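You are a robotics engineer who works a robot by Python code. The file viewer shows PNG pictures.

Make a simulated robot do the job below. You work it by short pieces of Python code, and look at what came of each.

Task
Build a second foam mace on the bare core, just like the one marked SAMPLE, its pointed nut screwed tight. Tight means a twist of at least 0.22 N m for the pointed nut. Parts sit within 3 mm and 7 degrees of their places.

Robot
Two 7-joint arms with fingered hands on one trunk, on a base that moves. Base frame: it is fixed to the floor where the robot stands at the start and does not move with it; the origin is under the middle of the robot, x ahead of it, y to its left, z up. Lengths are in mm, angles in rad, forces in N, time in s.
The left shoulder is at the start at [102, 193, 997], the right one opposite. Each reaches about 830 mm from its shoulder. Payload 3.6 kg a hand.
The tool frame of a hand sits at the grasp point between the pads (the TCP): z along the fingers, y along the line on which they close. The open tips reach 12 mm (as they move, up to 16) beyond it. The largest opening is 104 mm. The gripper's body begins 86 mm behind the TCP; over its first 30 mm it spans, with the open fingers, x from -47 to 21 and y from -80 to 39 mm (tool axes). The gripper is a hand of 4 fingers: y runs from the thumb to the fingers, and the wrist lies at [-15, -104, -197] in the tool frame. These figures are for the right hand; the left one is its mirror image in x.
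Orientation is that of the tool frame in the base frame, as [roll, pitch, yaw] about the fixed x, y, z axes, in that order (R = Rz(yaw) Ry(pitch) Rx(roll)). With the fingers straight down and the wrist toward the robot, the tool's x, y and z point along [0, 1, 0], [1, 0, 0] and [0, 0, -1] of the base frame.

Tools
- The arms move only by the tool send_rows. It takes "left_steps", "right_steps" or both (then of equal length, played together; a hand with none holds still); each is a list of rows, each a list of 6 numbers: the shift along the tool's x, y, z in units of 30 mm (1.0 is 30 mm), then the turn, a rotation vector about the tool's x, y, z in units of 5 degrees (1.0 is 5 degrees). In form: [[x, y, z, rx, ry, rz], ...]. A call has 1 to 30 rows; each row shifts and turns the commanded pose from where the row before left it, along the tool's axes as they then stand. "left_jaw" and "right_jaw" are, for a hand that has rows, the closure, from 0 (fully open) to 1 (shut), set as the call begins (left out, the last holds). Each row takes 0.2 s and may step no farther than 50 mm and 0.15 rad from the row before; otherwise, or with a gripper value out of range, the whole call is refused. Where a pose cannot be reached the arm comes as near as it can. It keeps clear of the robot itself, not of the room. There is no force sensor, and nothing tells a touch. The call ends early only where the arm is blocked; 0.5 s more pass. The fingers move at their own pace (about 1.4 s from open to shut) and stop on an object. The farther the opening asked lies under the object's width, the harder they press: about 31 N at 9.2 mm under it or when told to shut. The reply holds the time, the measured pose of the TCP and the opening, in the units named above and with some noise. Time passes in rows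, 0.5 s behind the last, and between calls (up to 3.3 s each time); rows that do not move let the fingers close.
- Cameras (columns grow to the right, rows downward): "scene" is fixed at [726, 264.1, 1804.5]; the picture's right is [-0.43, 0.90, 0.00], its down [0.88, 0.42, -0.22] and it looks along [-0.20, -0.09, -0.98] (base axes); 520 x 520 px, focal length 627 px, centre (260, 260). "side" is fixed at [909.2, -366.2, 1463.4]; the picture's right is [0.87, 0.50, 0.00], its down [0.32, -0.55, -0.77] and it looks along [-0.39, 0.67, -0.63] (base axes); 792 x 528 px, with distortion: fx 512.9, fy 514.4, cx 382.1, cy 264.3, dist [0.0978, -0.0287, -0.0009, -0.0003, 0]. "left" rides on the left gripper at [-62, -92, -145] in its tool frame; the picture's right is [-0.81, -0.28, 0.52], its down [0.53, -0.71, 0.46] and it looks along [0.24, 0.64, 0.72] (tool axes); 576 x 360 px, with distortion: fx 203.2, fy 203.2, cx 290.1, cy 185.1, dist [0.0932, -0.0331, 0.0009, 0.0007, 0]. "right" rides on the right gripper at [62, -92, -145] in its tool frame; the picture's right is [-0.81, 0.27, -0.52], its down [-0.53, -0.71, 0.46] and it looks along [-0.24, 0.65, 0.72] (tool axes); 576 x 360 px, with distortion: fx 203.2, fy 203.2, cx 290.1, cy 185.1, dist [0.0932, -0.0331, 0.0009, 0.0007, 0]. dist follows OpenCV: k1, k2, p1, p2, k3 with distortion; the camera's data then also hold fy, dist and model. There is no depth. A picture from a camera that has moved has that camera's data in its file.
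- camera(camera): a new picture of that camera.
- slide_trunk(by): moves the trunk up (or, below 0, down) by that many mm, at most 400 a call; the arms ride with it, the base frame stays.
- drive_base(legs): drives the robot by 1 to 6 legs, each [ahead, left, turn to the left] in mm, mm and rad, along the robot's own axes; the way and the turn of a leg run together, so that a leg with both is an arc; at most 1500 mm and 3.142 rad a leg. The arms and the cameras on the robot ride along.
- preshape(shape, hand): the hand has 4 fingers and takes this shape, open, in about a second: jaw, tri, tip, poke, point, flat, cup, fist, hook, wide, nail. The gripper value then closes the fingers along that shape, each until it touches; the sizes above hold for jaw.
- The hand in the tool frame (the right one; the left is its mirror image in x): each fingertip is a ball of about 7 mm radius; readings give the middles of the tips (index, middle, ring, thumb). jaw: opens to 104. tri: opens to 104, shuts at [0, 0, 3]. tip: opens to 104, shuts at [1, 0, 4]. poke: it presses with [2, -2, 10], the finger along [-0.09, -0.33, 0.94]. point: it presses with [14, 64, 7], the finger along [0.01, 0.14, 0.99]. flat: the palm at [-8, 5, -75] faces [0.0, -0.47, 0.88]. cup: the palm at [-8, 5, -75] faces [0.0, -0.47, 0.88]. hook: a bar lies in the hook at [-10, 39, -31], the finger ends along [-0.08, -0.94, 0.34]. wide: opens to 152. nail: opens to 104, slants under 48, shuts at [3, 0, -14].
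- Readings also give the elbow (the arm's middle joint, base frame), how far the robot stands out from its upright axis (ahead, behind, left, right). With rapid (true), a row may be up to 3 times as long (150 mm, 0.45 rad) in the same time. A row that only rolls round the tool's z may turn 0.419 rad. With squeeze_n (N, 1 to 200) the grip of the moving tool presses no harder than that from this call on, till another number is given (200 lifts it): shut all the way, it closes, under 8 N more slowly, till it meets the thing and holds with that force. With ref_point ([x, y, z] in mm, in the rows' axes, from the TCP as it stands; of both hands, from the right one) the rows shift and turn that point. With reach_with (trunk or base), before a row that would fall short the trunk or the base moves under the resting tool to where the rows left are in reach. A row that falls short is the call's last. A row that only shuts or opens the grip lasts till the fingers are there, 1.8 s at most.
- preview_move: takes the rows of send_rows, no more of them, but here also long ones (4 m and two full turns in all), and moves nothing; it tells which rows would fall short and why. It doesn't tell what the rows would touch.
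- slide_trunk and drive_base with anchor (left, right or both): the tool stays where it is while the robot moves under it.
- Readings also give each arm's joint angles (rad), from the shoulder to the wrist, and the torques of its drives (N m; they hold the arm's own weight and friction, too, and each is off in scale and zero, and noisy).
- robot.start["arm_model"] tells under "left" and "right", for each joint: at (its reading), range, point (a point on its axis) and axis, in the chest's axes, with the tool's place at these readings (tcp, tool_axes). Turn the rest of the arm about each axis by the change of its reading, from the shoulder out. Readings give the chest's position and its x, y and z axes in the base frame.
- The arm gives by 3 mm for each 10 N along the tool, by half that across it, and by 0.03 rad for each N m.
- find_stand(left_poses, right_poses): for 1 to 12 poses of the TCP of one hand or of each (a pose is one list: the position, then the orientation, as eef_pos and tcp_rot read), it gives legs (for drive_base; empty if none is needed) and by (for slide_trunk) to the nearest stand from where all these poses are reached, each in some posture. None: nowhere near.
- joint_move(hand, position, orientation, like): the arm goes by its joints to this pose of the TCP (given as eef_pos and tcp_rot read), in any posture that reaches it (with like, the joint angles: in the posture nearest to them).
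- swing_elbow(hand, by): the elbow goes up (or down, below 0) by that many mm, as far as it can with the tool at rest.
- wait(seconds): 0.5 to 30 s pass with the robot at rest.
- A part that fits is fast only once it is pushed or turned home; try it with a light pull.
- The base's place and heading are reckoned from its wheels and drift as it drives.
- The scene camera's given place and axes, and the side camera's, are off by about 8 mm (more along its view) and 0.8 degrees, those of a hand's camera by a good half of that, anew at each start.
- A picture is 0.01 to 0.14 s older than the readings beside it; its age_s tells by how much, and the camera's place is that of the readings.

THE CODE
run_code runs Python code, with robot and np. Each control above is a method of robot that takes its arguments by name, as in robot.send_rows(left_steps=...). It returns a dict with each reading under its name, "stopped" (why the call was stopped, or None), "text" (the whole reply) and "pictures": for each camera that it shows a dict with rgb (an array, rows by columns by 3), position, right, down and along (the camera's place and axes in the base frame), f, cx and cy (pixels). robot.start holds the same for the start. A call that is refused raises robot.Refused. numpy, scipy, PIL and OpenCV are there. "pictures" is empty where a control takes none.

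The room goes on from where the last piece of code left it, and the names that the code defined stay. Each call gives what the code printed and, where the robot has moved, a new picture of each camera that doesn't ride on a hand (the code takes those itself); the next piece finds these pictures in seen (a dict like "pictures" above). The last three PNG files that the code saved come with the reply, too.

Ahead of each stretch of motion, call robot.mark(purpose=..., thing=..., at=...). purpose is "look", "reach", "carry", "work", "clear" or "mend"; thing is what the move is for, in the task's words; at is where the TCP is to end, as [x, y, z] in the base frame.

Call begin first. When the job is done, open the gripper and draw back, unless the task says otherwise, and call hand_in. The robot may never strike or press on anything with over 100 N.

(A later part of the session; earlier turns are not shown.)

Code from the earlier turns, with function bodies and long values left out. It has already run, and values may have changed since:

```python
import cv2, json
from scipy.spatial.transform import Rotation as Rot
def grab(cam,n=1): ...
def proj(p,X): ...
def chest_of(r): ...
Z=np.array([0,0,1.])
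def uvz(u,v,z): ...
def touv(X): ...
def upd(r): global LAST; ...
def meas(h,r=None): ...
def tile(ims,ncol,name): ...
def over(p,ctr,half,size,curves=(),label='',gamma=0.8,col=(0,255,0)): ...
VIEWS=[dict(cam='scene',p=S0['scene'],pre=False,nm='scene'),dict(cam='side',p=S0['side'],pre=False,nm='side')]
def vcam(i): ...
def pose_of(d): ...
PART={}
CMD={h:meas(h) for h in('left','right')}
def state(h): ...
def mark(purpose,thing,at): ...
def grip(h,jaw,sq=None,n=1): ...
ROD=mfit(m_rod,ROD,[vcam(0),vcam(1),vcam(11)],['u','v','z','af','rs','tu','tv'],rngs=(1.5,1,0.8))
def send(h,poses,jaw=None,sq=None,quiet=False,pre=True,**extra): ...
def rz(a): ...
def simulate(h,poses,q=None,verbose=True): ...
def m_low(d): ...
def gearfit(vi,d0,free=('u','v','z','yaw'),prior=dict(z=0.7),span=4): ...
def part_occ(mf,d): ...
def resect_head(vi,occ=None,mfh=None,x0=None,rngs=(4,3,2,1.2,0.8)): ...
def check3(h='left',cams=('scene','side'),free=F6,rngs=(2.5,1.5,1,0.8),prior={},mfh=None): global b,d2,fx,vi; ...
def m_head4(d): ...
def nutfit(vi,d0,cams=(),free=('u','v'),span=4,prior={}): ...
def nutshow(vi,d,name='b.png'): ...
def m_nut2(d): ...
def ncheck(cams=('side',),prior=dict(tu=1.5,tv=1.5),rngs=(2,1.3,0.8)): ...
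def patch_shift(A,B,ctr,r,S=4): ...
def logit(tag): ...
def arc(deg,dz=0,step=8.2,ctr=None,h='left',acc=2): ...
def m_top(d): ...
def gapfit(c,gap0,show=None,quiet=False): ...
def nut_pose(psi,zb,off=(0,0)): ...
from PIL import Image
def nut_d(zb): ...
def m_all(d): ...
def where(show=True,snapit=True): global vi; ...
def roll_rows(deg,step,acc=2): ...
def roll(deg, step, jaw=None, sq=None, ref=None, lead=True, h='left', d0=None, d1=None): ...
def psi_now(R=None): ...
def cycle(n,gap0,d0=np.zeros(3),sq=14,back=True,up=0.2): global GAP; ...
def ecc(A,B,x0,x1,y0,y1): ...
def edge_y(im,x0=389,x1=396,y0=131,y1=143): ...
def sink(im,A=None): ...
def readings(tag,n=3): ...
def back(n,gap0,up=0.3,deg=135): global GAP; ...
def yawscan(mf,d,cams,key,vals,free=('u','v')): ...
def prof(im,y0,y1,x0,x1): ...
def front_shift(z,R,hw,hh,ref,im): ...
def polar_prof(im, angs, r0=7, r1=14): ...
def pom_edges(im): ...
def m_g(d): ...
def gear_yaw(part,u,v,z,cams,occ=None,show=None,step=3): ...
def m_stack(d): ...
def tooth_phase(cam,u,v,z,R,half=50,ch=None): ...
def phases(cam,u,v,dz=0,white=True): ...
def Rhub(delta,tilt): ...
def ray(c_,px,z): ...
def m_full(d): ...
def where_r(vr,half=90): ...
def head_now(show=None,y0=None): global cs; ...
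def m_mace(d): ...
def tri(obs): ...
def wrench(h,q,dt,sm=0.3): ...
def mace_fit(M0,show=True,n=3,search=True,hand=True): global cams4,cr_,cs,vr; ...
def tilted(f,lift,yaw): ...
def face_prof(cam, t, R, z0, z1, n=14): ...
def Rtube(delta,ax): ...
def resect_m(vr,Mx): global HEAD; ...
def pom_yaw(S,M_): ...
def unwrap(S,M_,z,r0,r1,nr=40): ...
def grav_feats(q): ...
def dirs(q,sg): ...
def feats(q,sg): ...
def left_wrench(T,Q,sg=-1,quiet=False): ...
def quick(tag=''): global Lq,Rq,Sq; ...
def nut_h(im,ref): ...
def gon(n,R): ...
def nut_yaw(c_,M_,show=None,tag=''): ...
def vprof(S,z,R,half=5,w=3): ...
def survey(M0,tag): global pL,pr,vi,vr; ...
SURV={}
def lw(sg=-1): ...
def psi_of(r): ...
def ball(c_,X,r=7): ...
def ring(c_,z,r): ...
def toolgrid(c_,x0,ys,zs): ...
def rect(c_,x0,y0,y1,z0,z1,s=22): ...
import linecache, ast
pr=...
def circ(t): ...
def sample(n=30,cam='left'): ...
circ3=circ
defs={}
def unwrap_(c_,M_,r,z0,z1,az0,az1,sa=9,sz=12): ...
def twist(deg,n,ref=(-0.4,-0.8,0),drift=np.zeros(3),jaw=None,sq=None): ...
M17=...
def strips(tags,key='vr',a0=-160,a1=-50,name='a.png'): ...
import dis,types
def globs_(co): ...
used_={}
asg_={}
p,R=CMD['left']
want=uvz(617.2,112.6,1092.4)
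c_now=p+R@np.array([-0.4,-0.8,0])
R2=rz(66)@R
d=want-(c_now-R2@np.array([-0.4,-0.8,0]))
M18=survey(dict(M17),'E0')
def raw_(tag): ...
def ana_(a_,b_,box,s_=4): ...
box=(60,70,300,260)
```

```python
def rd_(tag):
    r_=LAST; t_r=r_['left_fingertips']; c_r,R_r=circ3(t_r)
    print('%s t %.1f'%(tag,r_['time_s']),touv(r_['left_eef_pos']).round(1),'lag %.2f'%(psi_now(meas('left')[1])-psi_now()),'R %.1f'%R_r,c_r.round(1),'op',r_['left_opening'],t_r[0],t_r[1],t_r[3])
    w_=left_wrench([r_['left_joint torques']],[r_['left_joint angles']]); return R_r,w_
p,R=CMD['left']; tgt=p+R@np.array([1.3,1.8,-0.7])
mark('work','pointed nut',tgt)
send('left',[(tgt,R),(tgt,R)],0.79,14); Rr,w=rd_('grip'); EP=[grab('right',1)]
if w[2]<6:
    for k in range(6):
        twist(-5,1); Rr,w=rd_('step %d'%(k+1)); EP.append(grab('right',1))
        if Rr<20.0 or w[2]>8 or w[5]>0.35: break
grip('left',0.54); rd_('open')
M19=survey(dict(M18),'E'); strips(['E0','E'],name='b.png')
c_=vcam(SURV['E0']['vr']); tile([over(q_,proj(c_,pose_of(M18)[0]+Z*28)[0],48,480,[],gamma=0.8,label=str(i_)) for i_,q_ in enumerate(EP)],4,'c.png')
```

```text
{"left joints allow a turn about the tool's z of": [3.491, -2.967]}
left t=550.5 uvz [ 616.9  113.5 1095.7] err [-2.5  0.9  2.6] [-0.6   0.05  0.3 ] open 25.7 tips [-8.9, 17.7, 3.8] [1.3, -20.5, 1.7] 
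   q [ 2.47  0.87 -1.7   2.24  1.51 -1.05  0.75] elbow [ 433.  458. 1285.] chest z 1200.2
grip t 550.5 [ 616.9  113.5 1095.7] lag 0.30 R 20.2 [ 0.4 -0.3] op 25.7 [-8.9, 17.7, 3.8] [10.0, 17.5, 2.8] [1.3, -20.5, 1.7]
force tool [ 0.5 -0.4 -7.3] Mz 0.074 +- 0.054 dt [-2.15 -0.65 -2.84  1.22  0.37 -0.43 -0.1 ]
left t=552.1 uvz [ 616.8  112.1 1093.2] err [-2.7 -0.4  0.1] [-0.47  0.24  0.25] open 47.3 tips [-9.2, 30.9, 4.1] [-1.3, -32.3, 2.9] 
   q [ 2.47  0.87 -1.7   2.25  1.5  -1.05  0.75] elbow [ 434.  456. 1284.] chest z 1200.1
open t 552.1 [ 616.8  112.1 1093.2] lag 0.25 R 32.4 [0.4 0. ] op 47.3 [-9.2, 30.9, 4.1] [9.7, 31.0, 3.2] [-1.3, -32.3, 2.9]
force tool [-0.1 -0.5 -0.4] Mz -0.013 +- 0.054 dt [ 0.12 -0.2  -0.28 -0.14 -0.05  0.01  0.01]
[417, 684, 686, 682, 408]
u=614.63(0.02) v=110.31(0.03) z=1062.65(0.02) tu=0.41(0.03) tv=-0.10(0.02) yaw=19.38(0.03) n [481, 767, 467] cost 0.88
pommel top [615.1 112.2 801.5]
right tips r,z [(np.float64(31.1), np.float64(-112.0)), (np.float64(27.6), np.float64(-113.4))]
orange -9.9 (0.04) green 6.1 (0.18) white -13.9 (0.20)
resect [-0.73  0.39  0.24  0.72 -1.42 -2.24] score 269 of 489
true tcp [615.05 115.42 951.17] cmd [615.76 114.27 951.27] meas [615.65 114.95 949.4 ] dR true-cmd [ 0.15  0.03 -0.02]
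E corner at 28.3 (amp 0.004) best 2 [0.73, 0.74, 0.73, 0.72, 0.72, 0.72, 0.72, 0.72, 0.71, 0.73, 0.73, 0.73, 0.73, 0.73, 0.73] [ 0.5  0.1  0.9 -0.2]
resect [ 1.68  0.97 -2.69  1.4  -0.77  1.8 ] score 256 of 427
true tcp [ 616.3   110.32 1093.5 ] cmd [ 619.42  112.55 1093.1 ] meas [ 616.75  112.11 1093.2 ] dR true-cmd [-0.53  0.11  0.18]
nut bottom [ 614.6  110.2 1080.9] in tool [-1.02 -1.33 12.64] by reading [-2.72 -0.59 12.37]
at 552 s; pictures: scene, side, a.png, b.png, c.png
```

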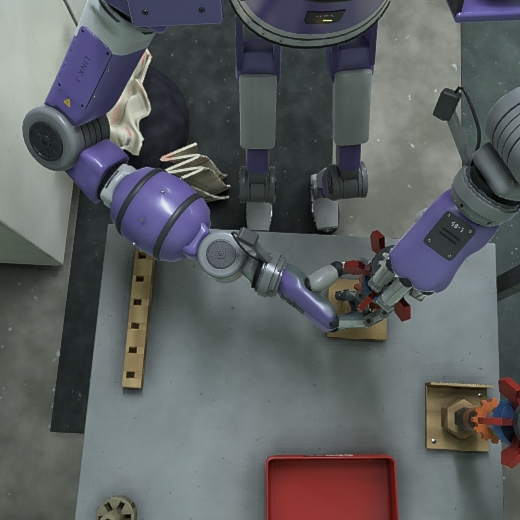

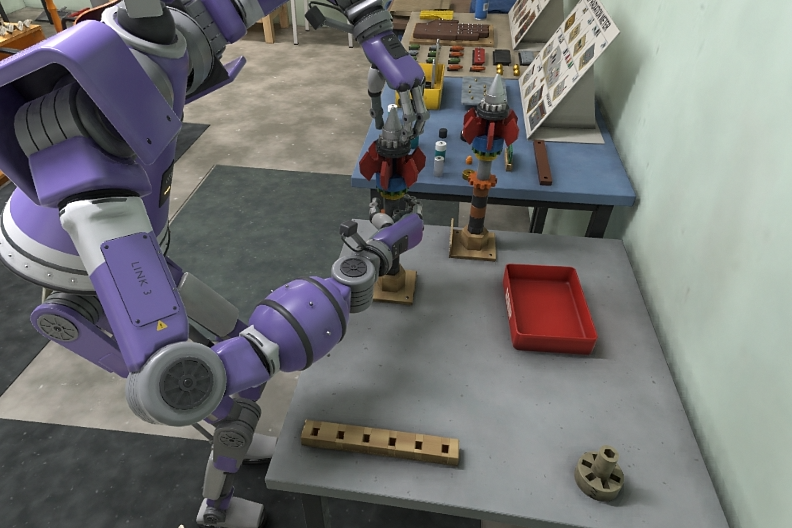

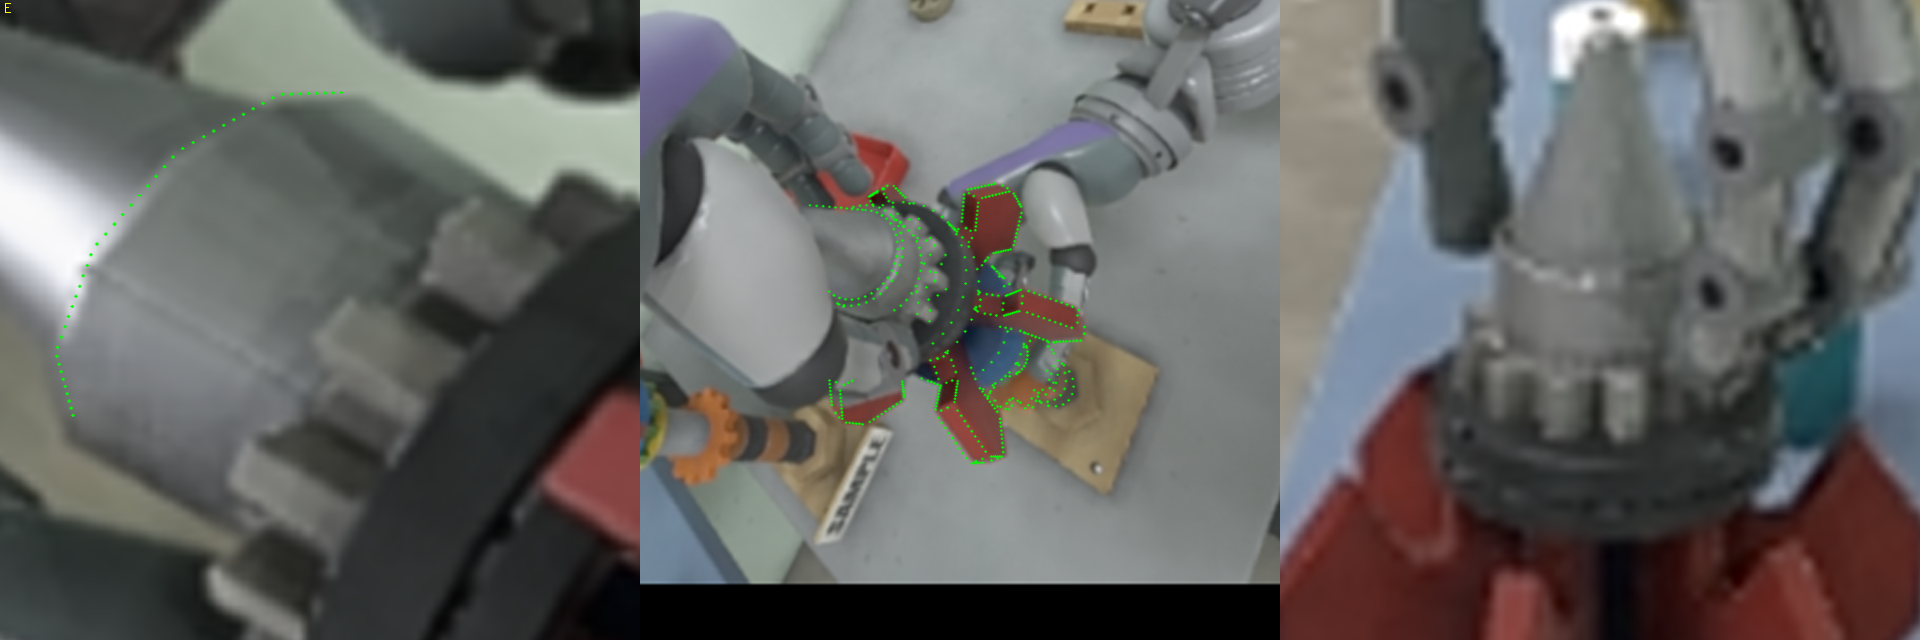

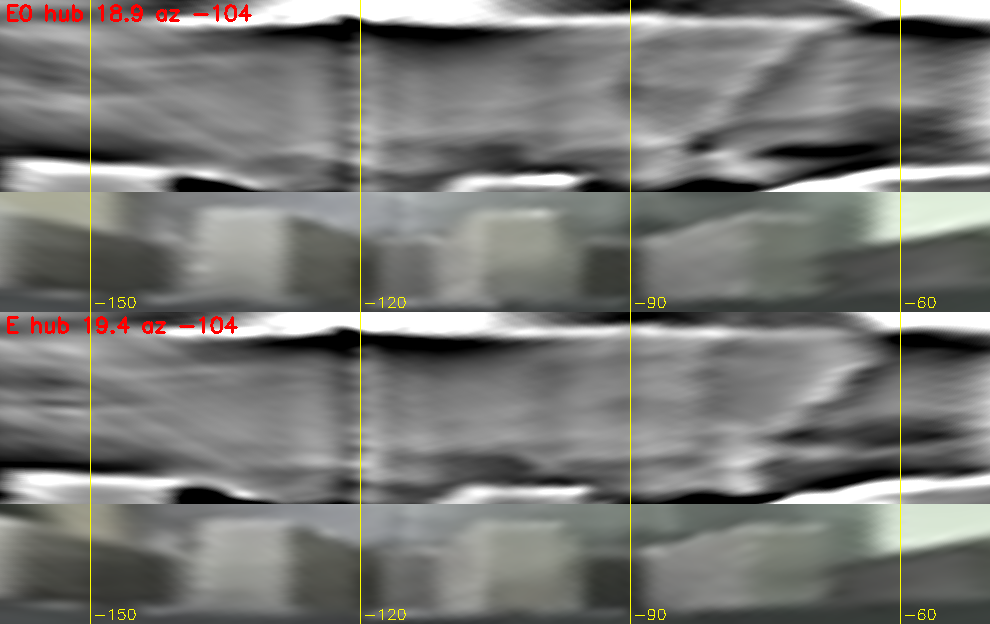

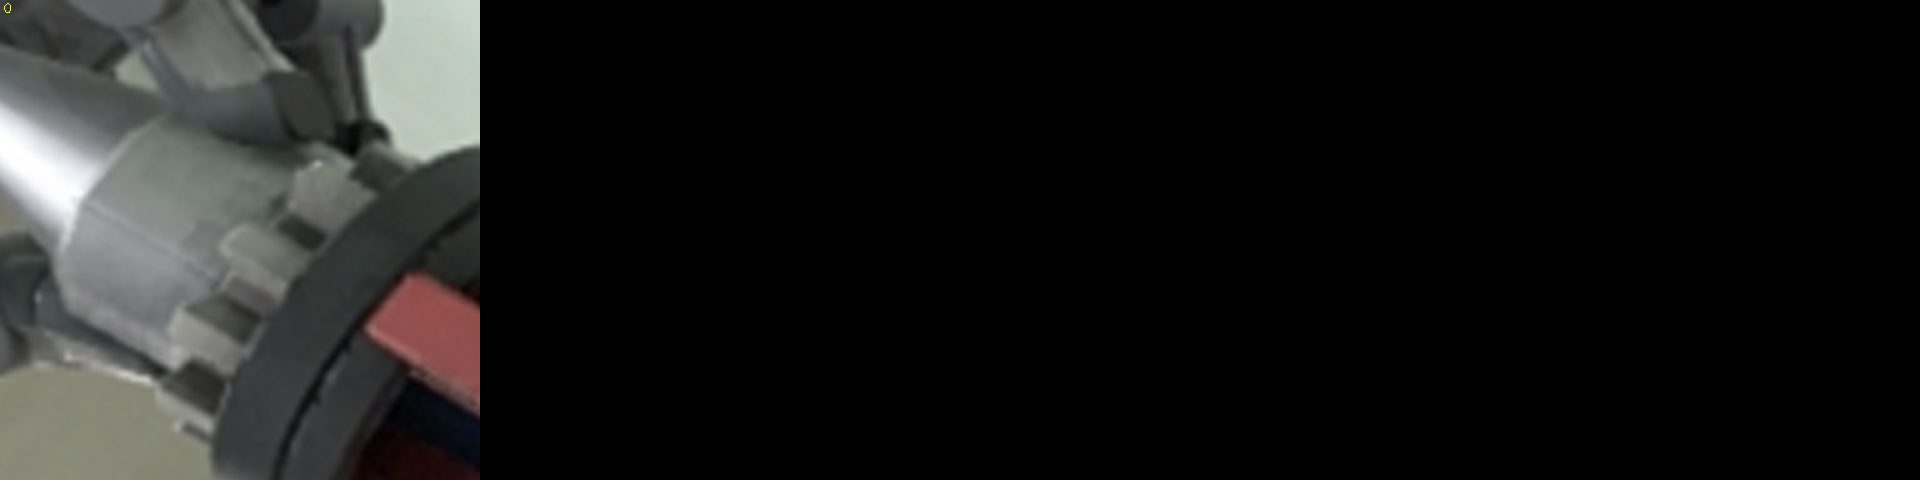

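```python
print({k:round(float(v),1) for k,v in PART['grey'][1].items() if not k.startswith('_') and np.isscalar(v)})
CH=chest_of(LAST)
p,R=CMD['right']; keep_=CMD['right']
CMD['right']=(p-R[:,2]*6-R[:,1]*1.2,R)
for dg in(-24,-50):
    pl=arc(dg,0,step=4,ctr=uvz(615.5,110.1,950),h='right'); simulate('right',pl)
CMD['right']=keep_
print(touv(R[:,1]),touv(R[:,2]))
```

```text
{'u': 691.3, 'v': 0.1, 'z': 789.1, 'Ro': 13.2, 'ri': 7.3, 'h': 49.0}
end q [ 0.67  0.69 -0.98  2.13  2.29  0.34 -0.19] elbow [ 362. -337.  944.] min margin 0.39 err 0.0 torso 349 clear [-33. 143. 125.]
end q [ 0.46  0.42 -0.99  2.17  2.03  0.82 -0.33] elbow [ 304. -266.  897.] min margin 0.33 err 0.0 torso 270 clear [-33. 143.  89.]
[0.949 0.315 0.007] [-0.314  0.949 -0.005]
at 552 s; pictures: none, as the robot has not moved
```

```python
def rr_(tag):
    r_=LAST; t_r=r_['right_fingertips']; pm_,Rm_=meas('right'); e_=np.degrees(Rot.from_matrix(Rm_@CMD['right'][1].T).as_rotvec())
    print('%s t %.1f'%(tag,r_['time_s']),touv(pm_).round(1),'err',touv(pm_-CMD['right'][0]).round(1),touv(e_).round(2),'op',r_['right_opening'],t_r[0],t_r[3],'gap %.1f'%(t_r[0][1]-t_r[3][1]),'tq',r_['right_joint torques'])
rr_('before')
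p,R=CMD['right']; tgt=p-R[:,2]*6-R[:,1]*1.2; CTR=uvz(615.5,110.1,950)
mark('work','pointed nut',tgt)
send('right',[(tgt,R),(tgt,R)],0.87,12,quiet=True); rr_('grip')
send('right',arc(-16,0,step=4,ctr=CTR,h='right'),quiet=True); rr_('turn')
M20=survey(dict(M19,yaw=M19['yaw']-12),'F1'); strips(['E','F1'],name='b.png')
```

```text
before t 552.1 [615.7 114.9 949.4] err [-0.1  0.7 -1.9] [ 0.14  0.13 -0.22] op 42.6 [1.3, 28.3, 3.9] [-0.1, -29.0, 2.4] gap 57.3 tq [6.86, 1.26, 4.28, 5.06, 0.1, -0.11, -0.22]
{"right joints allow a turn about the tool's z of": [3.316, -2.793]}
grip t 553.0 [617.3 109.3 950.2] err [ 0.8  1.1 -1.1] [ 0.14  0.13 -0.22] op 22.5 [-0.7, 17.3, 3.6] [-0.9, -18.3, 3.7] gap 35.6 tq [7.18, 1.99, 4.24, 4.95, 0.12, -0.19, -0.09]
{"right joints allow a turn about the tool's z of": [3.316, -3.316]}
turn t 554.6 [618.1 104.2 949.4] err [ 2.2 -3.8 -1.9] [ 0.24  0.57 -0.21] op 15.5 [2.3, 4.8, 0.7] [0.1, -5.5, -0.4] gap 10.3 tq [6.85, -1.84, 3.23, 9.69, -0.32, -1.34, -0.43]
[312, 294, 282, 297, 312]
u=616.06(0.03) v=111.18(0.05) z=1064.82(0.04) tu=0.06(0.05) tv=0.46(0.03) yaw=14.64(0.06) n [369, 557, 381] cost 0.79
pommel top [614.  111.5 803.6]
right tips r,z [(np.float64(9.9), np.float64(-113.1)), (np.float64(8.1), np.float64(-115.3))]
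orange -11.2 (0.02) green 10.1 (0.00) white -7.2 (0.03)
resect [ 3.82 -3.68 -3.03  1.05 -0.23 -0.15] score 151 of 357
true tcp [619.15  96.82 949.26] cmd [615.94 108.   951.29] meas [618.12 104.19 949.4 ] dR true-cmd [ 0.    0.35 -0.37]
F1 corner at 29.3 (amp 0.003) best 6 [0.81, 0.81, 0.81, 0.82, 0.81, 0.82, 0.81, 0.79, 0.81, 0.8, 0.81, 0.81, 0.82, 0.82, 0.82] [-2.1  2.6 -1.   0.1]
resect [ 0.2  -1.71 -1.3   0.01 -0.12  0.24] score 107 of 299
true tcp [ 618.26  108.53 1095.29] cmd [ 619.42  112.55 1093.1 ] meas [ 616.45  110.07 1093.8 ] dR true-cmd [-0.29  0.14  0.28]
nut bottom [ 616.2  111.2 1083. ] in tool [ 0.95 -3.23 12.25] by reading [ 0.82 -0.86 10.76]
at 565 s; pictures: scene, side, a.png, b.png
```

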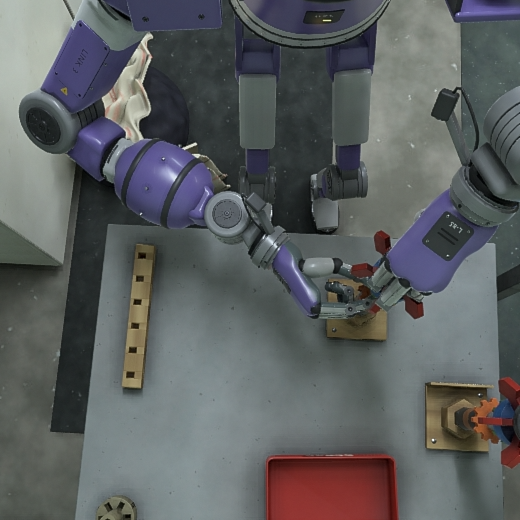

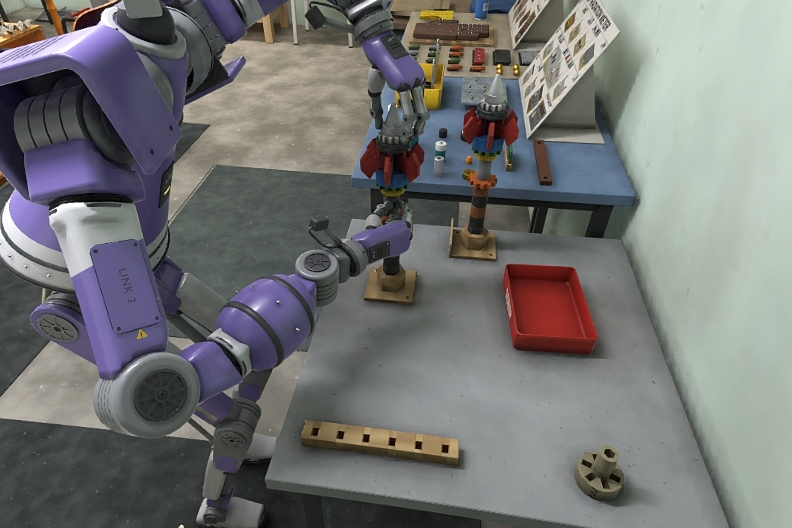

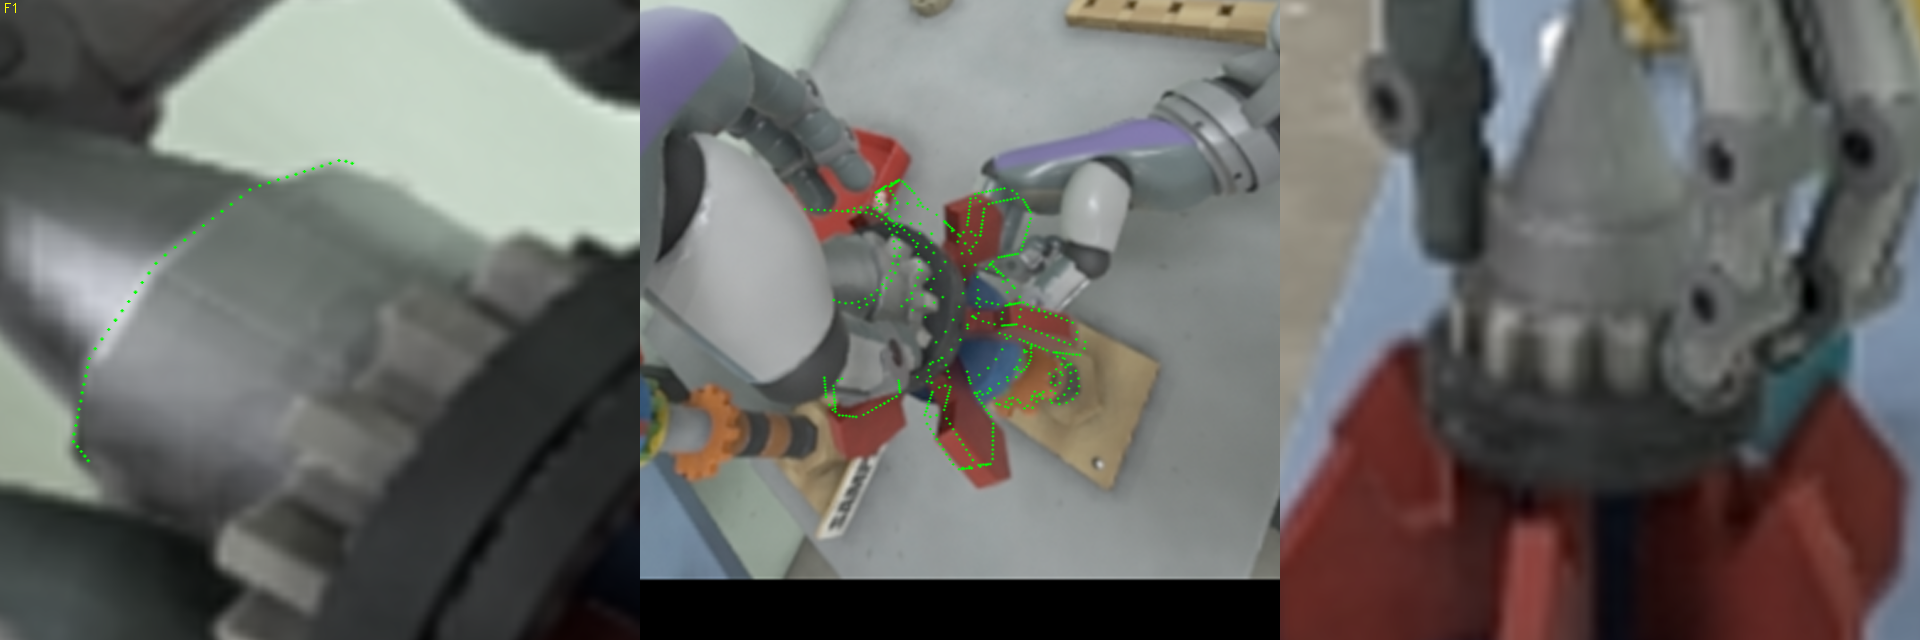

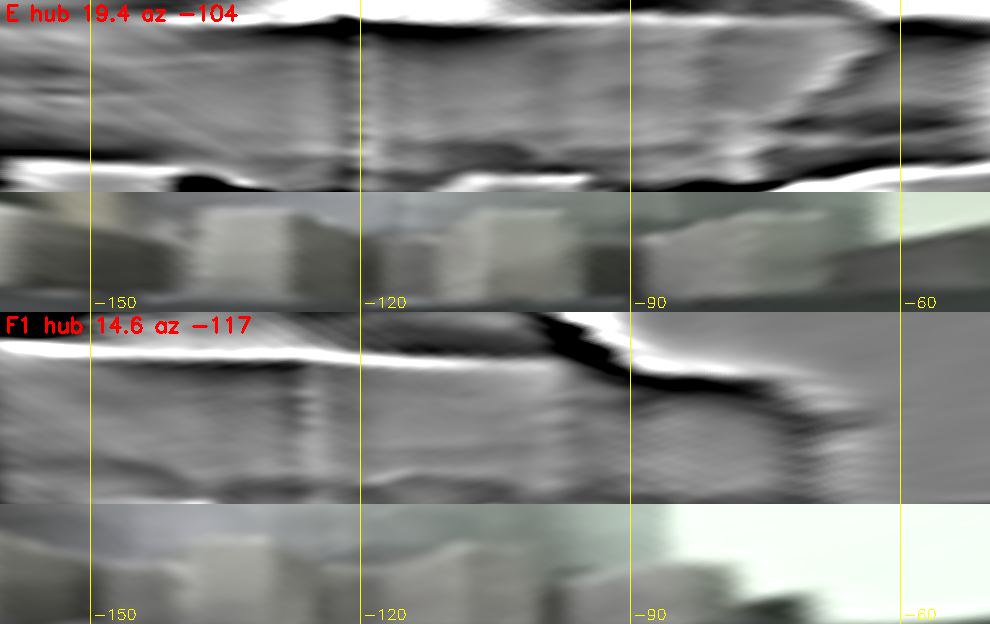

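```python
mark('mend','grey tube',CMD['right'][0])
grip('right',0.6); rr_('open'); state('left'); w=lw()
```

```text
right t=566.8 uvz [616.5 108.6 950.6] err [ 0.5  0.6 -0.7] [0.02 0.03 0.01] open 40.7 tips [0.0, 28.2, 4.4] [0.6, -29.8, 3.6] 
   q [ 0.74  0.72 -0.98  2.06  2.3   0.15 -0.12] elbow [ 377. -343.  953.] chest z 1200.0
open t 566.8 [616.5 108.6 950.6] err [ 0.5  0.6 -0.7] [0.02 0.03 0.01] op 40.7 [0.0, 28.2, 4.4] [0.6, -29.8, 3.6] gap 58.0 tq [5.88, 2.94, 3.41, 6.12, -0.11, -0.08, -0.19]
left t=566.8 uvz [ 617.6  112.  1092.7] err [-1.9 -0.6 -0.4] [-0.39  0.34  0.3 ] open 47.7 tips [-9.2, 30.9, 4.1] [-0.2, -31.6, 3.3] 
   q [ 2.47  0.87 -1.7   2.24  1.5  -1.05  0.75] elbow [ 434.  457. 1286.] chest z 1200.0
  tips [-9.2, 30.9, 4.1] [9.7, 31.0, 3.2] [-0.2, -31.6, 3.3] force tool [-0.1 -0.2 -0.3] Mz 0.031 +- 0.054 dt [-0.28  0.09  0.09  0.06 -0.04  0.01 -0.03]
at 567 s; pictures: scene, side
```

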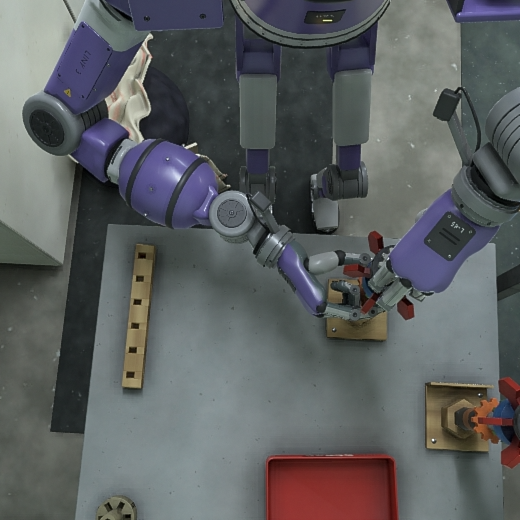

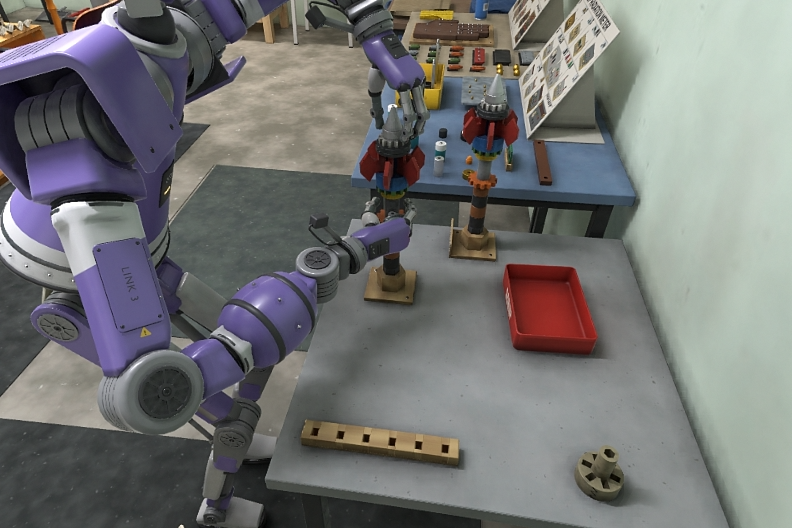

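```python
M21=survey(dict(M19,yaw=15),'F2'); strips(['E','F2'],name='b.png')
Image.fromarray(cv2.resize(np.asarray(pr['rgb'],np.uint8),None,fx=2.6,fy=2.6,interpolation=cv2.INTER_CUBIC)).save('c.png')
```

```text
[357, 366, 429, 427, 599]
u=614.57(0.03) v=110.76(0.03) z=1062.76(0.03) tu=0.02(0.03) tv=-0.53(0.02) yaw=24.33(0.04) n [513, 725, 369] cost 0.88
pommel top [617.  110.9 801.6]
right tips r,z [(np.float64(29.0), np.float64(-112.3)), (np.float64(29.1), np.float64(-111.5))]
orange 8.5 (0.00) green 10.1 (0.20) white -9.9 (0.24)
resect [-1.24  0.59 -0.23  2.06 -0.16 -3.42] score 231 of 435
true tcp [616.2  110.41 950.35] cmd [615.94 108.   951.29] meas [616.47 108.55 950.6 ] dR true-cmd [-0.02 -0.15 -0.13]
F2 corner at 6.7 (amp 0.011) best 8 [0.79, 0.8, 0.81, 0.81, 0.81, 0.8, 0.79, 0.78, 0.77, 0.77, 0.77, 0.77, 0.77, 0.77, 0.77] [ 0.5 -0.1  0.6  0.2]
resect [ 1.57 -0.12  0.88 -0.06 -1.31 -1.4 ] score 221 of 427
true tcp [ 617.27  110.45 1091.35] cmd [ 619.42  112.55 1093.1 ] meas [ 617.57  111.99 1092.7 ] dR true-cmd [-0.43  0.1   0.46]
nut bottom [ 614.4  110.8 1081. ] in tool [-1.39 -2.52 10.39] by reading [-2.78 -1.8  11.76]
at 567 s; pictures: a.png, b.png, c.png
```

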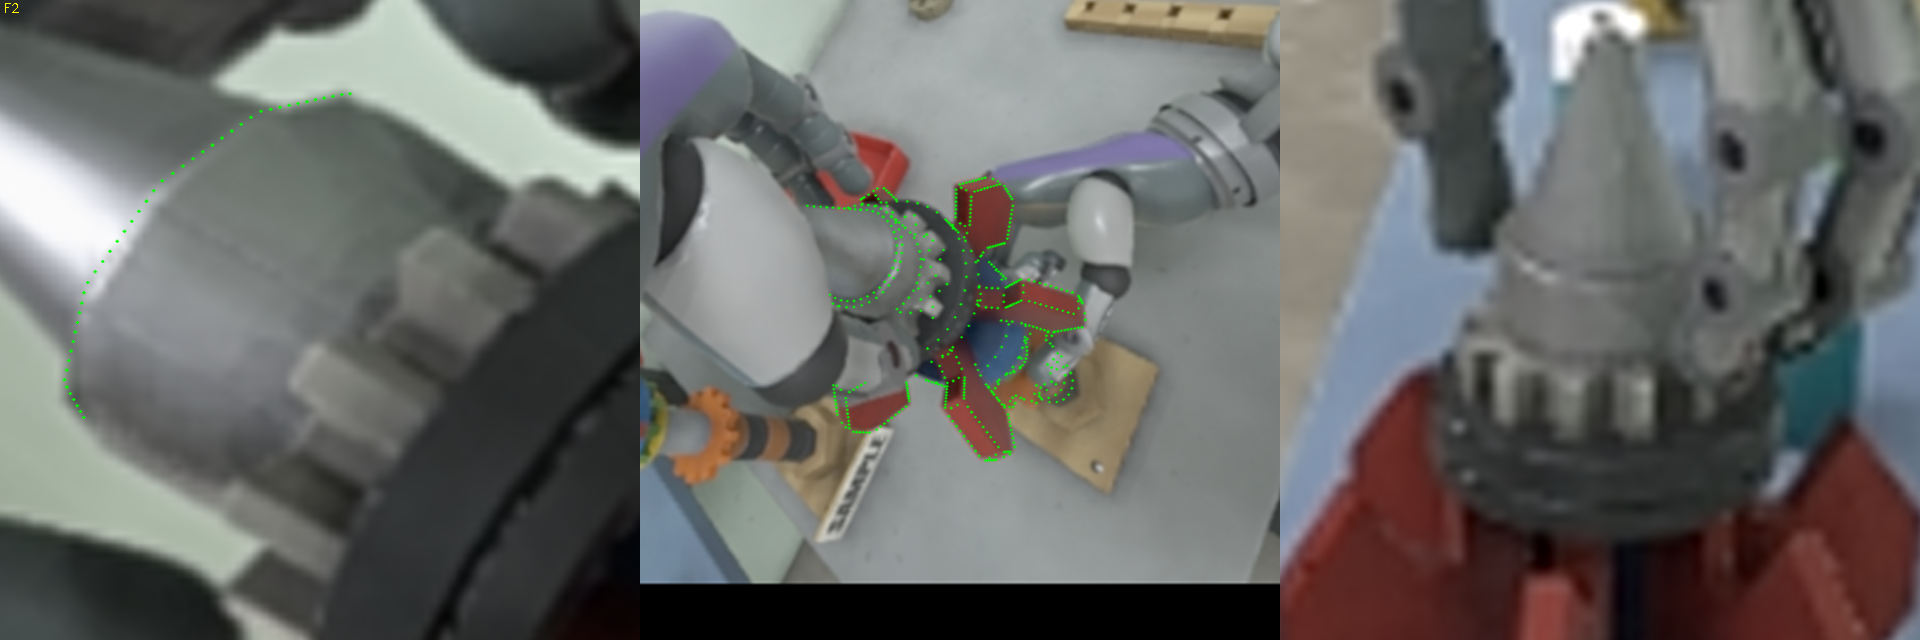

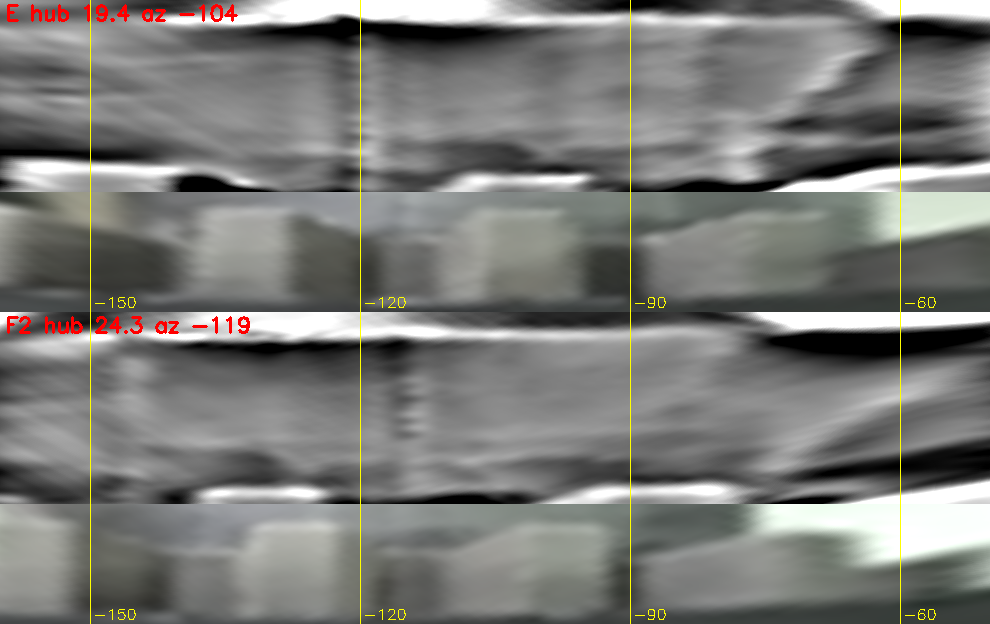

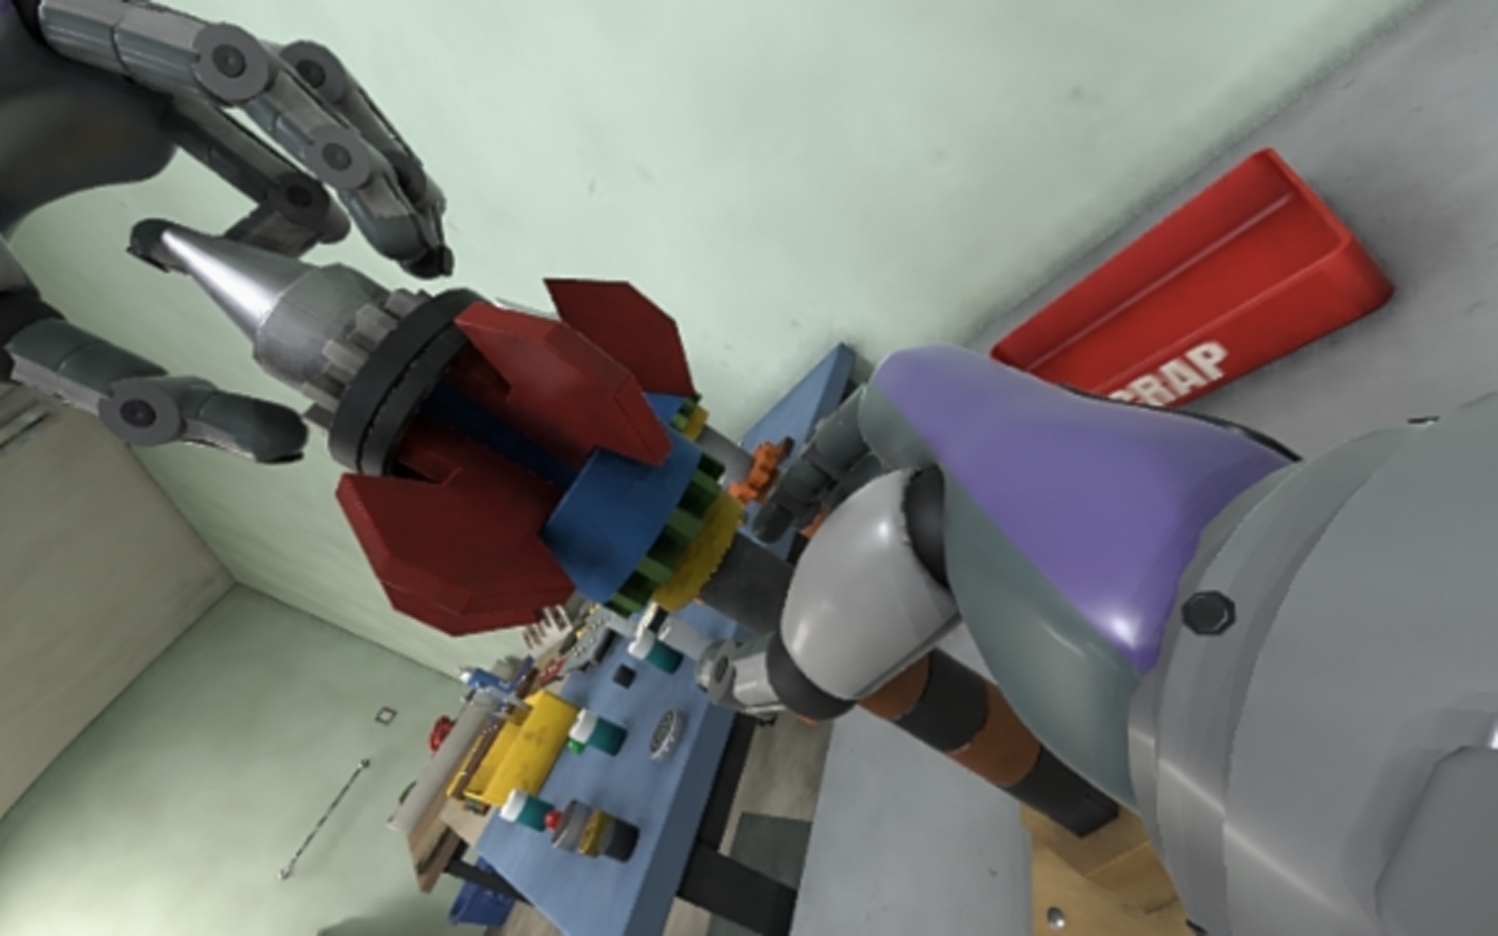

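```python
ims=[]
for i_ in (13,14,15,16,40,45,50,52):
    try:
        c_=vcam(i_); X=uvz(614.5,111.2,1060 if i_ in(13,14,52) else 1030); uv_=proj(c_,X)[0]
        ims.append(over(c_,uv_,75,480,[],gamma=0.7,label=str(i_)))
    except Exception as e_: print(i_,e_)
tile(ims,4,'a.png')
print([k for k in defs if k.startswith('m_')])
for k in ['m_rod','m_core','m_pom']:
    if k in defs: print(defs[k][-1][1])
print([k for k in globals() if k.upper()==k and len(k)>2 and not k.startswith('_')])
```

```text
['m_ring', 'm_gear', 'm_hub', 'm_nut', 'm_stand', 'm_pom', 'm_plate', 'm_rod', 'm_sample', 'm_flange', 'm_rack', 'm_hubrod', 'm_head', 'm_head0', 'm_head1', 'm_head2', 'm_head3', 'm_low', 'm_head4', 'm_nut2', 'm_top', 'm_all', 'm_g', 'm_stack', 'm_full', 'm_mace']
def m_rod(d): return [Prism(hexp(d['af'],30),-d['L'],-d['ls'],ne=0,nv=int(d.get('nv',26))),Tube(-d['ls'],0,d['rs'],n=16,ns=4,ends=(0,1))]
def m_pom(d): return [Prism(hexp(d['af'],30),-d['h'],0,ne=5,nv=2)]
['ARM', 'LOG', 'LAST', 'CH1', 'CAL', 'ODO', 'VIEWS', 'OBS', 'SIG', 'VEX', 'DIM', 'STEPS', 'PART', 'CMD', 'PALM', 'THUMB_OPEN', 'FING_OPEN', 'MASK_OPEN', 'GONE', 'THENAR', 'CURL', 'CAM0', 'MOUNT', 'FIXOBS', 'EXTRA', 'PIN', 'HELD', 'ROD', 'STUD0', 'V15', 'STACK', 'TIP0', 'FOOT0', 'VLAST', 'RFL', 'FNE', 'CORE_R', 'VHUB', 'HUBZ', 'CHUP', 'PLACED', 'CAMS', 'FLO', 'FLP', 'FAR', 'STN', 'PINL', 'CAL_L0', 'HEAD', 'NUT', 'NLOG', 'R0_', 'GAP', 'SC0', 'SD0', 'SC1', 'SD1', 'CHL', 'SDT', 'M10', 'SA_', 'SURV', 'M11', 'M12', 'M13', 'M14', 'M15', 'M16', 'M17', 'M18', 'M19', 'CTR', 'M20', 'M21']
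at 567 s; pictures: a.png
```

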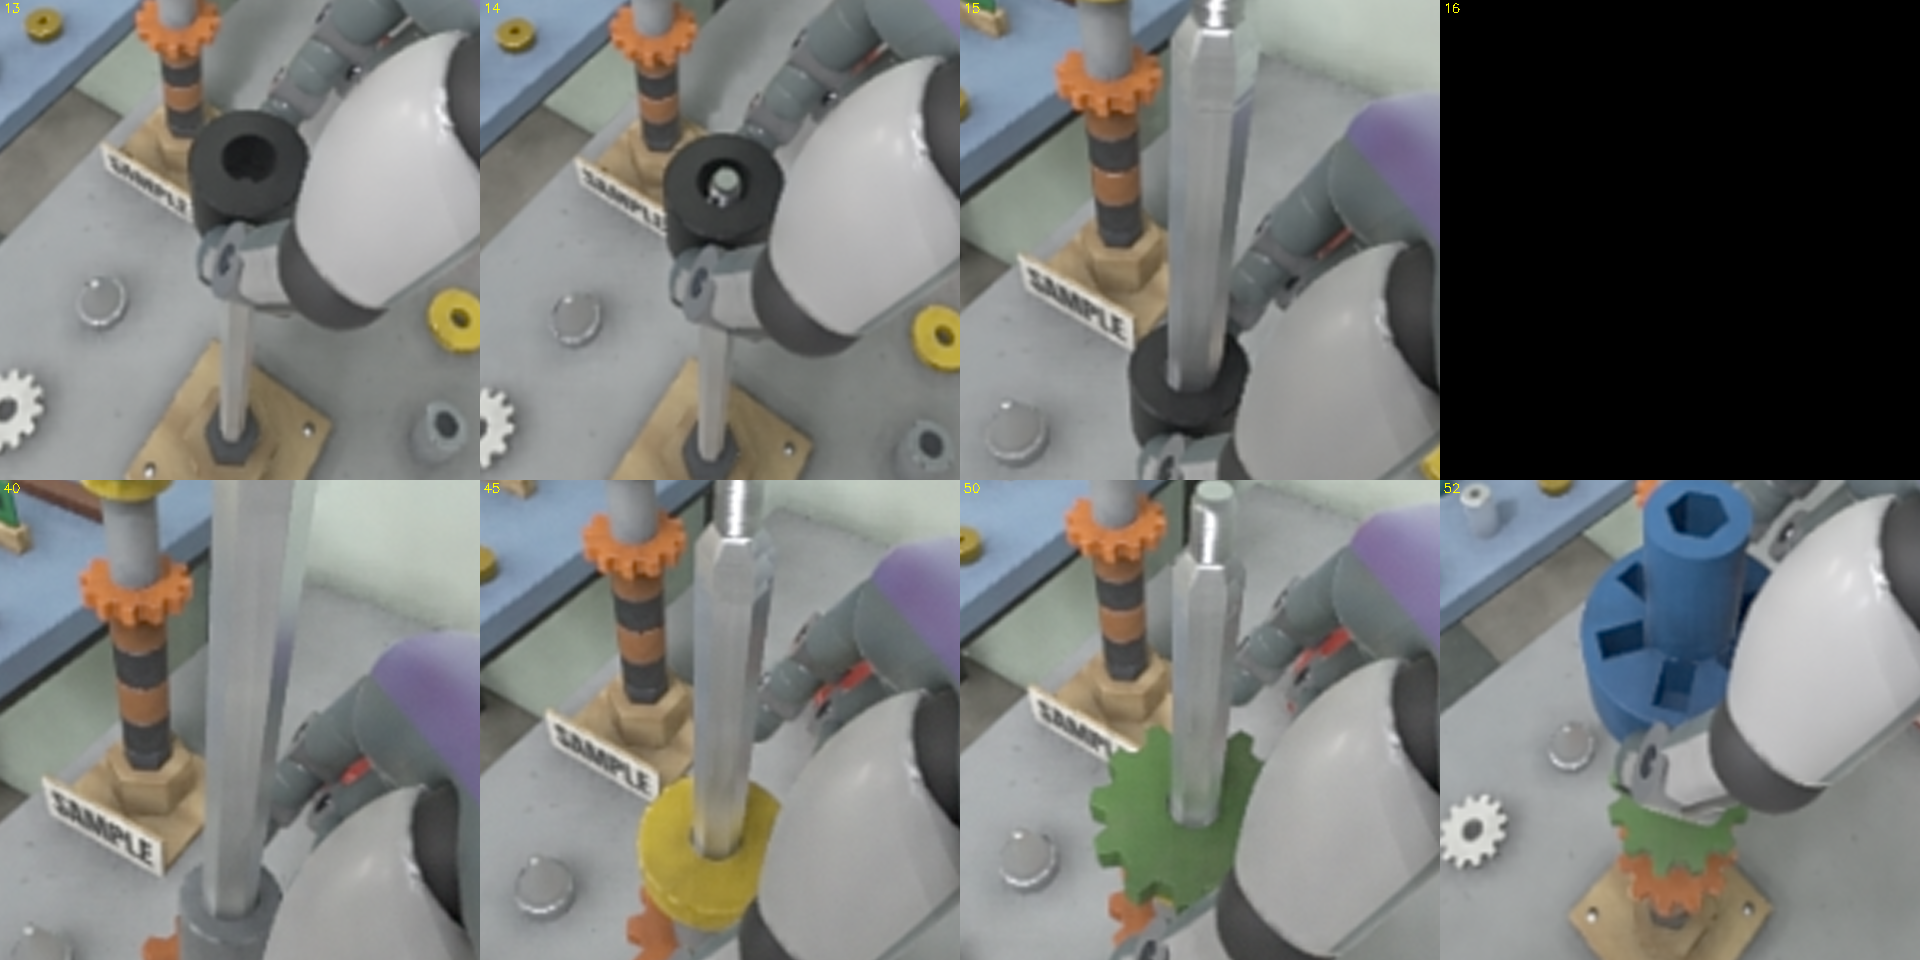

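```python
print({k:round(float(v),2) for k,v in ROD.items() if not k.startswith('_') and np.isscalar(v)})
ims=[]
for i_ in range(128,162):
    v_=VIEWS[i_]
    if v_['cam']!='right': continue
    c_=vcam(i_); uv_=proj(c_,uvz(614.5,111,1098))[0]
    if not(0<uv_[0]<576 and 0<uv_[1]<360): continue
    ims.append(over(c_,uv_,70,380,[],gamma=0.75,label=str(i_)))
tile(ims[:20],5,'a.png'); print(len(ims))
tile([ana_(raw_('E0'),np.asarray(EP[0]['rgb'],np.float32),(40,50,260,240),5)],1,'b.png')
```

```text
{'u': 614.65, 'v': 111.2, 'z': 1093.87, 'af': 11.85, 'L': 285.0, 'ls': 18.0, 'rs': 3.3, 'yaw': -0.6, 'tu': 0.05, 'tv': 0.02}
22
at 567 s; pictures: a.png, b.png
```

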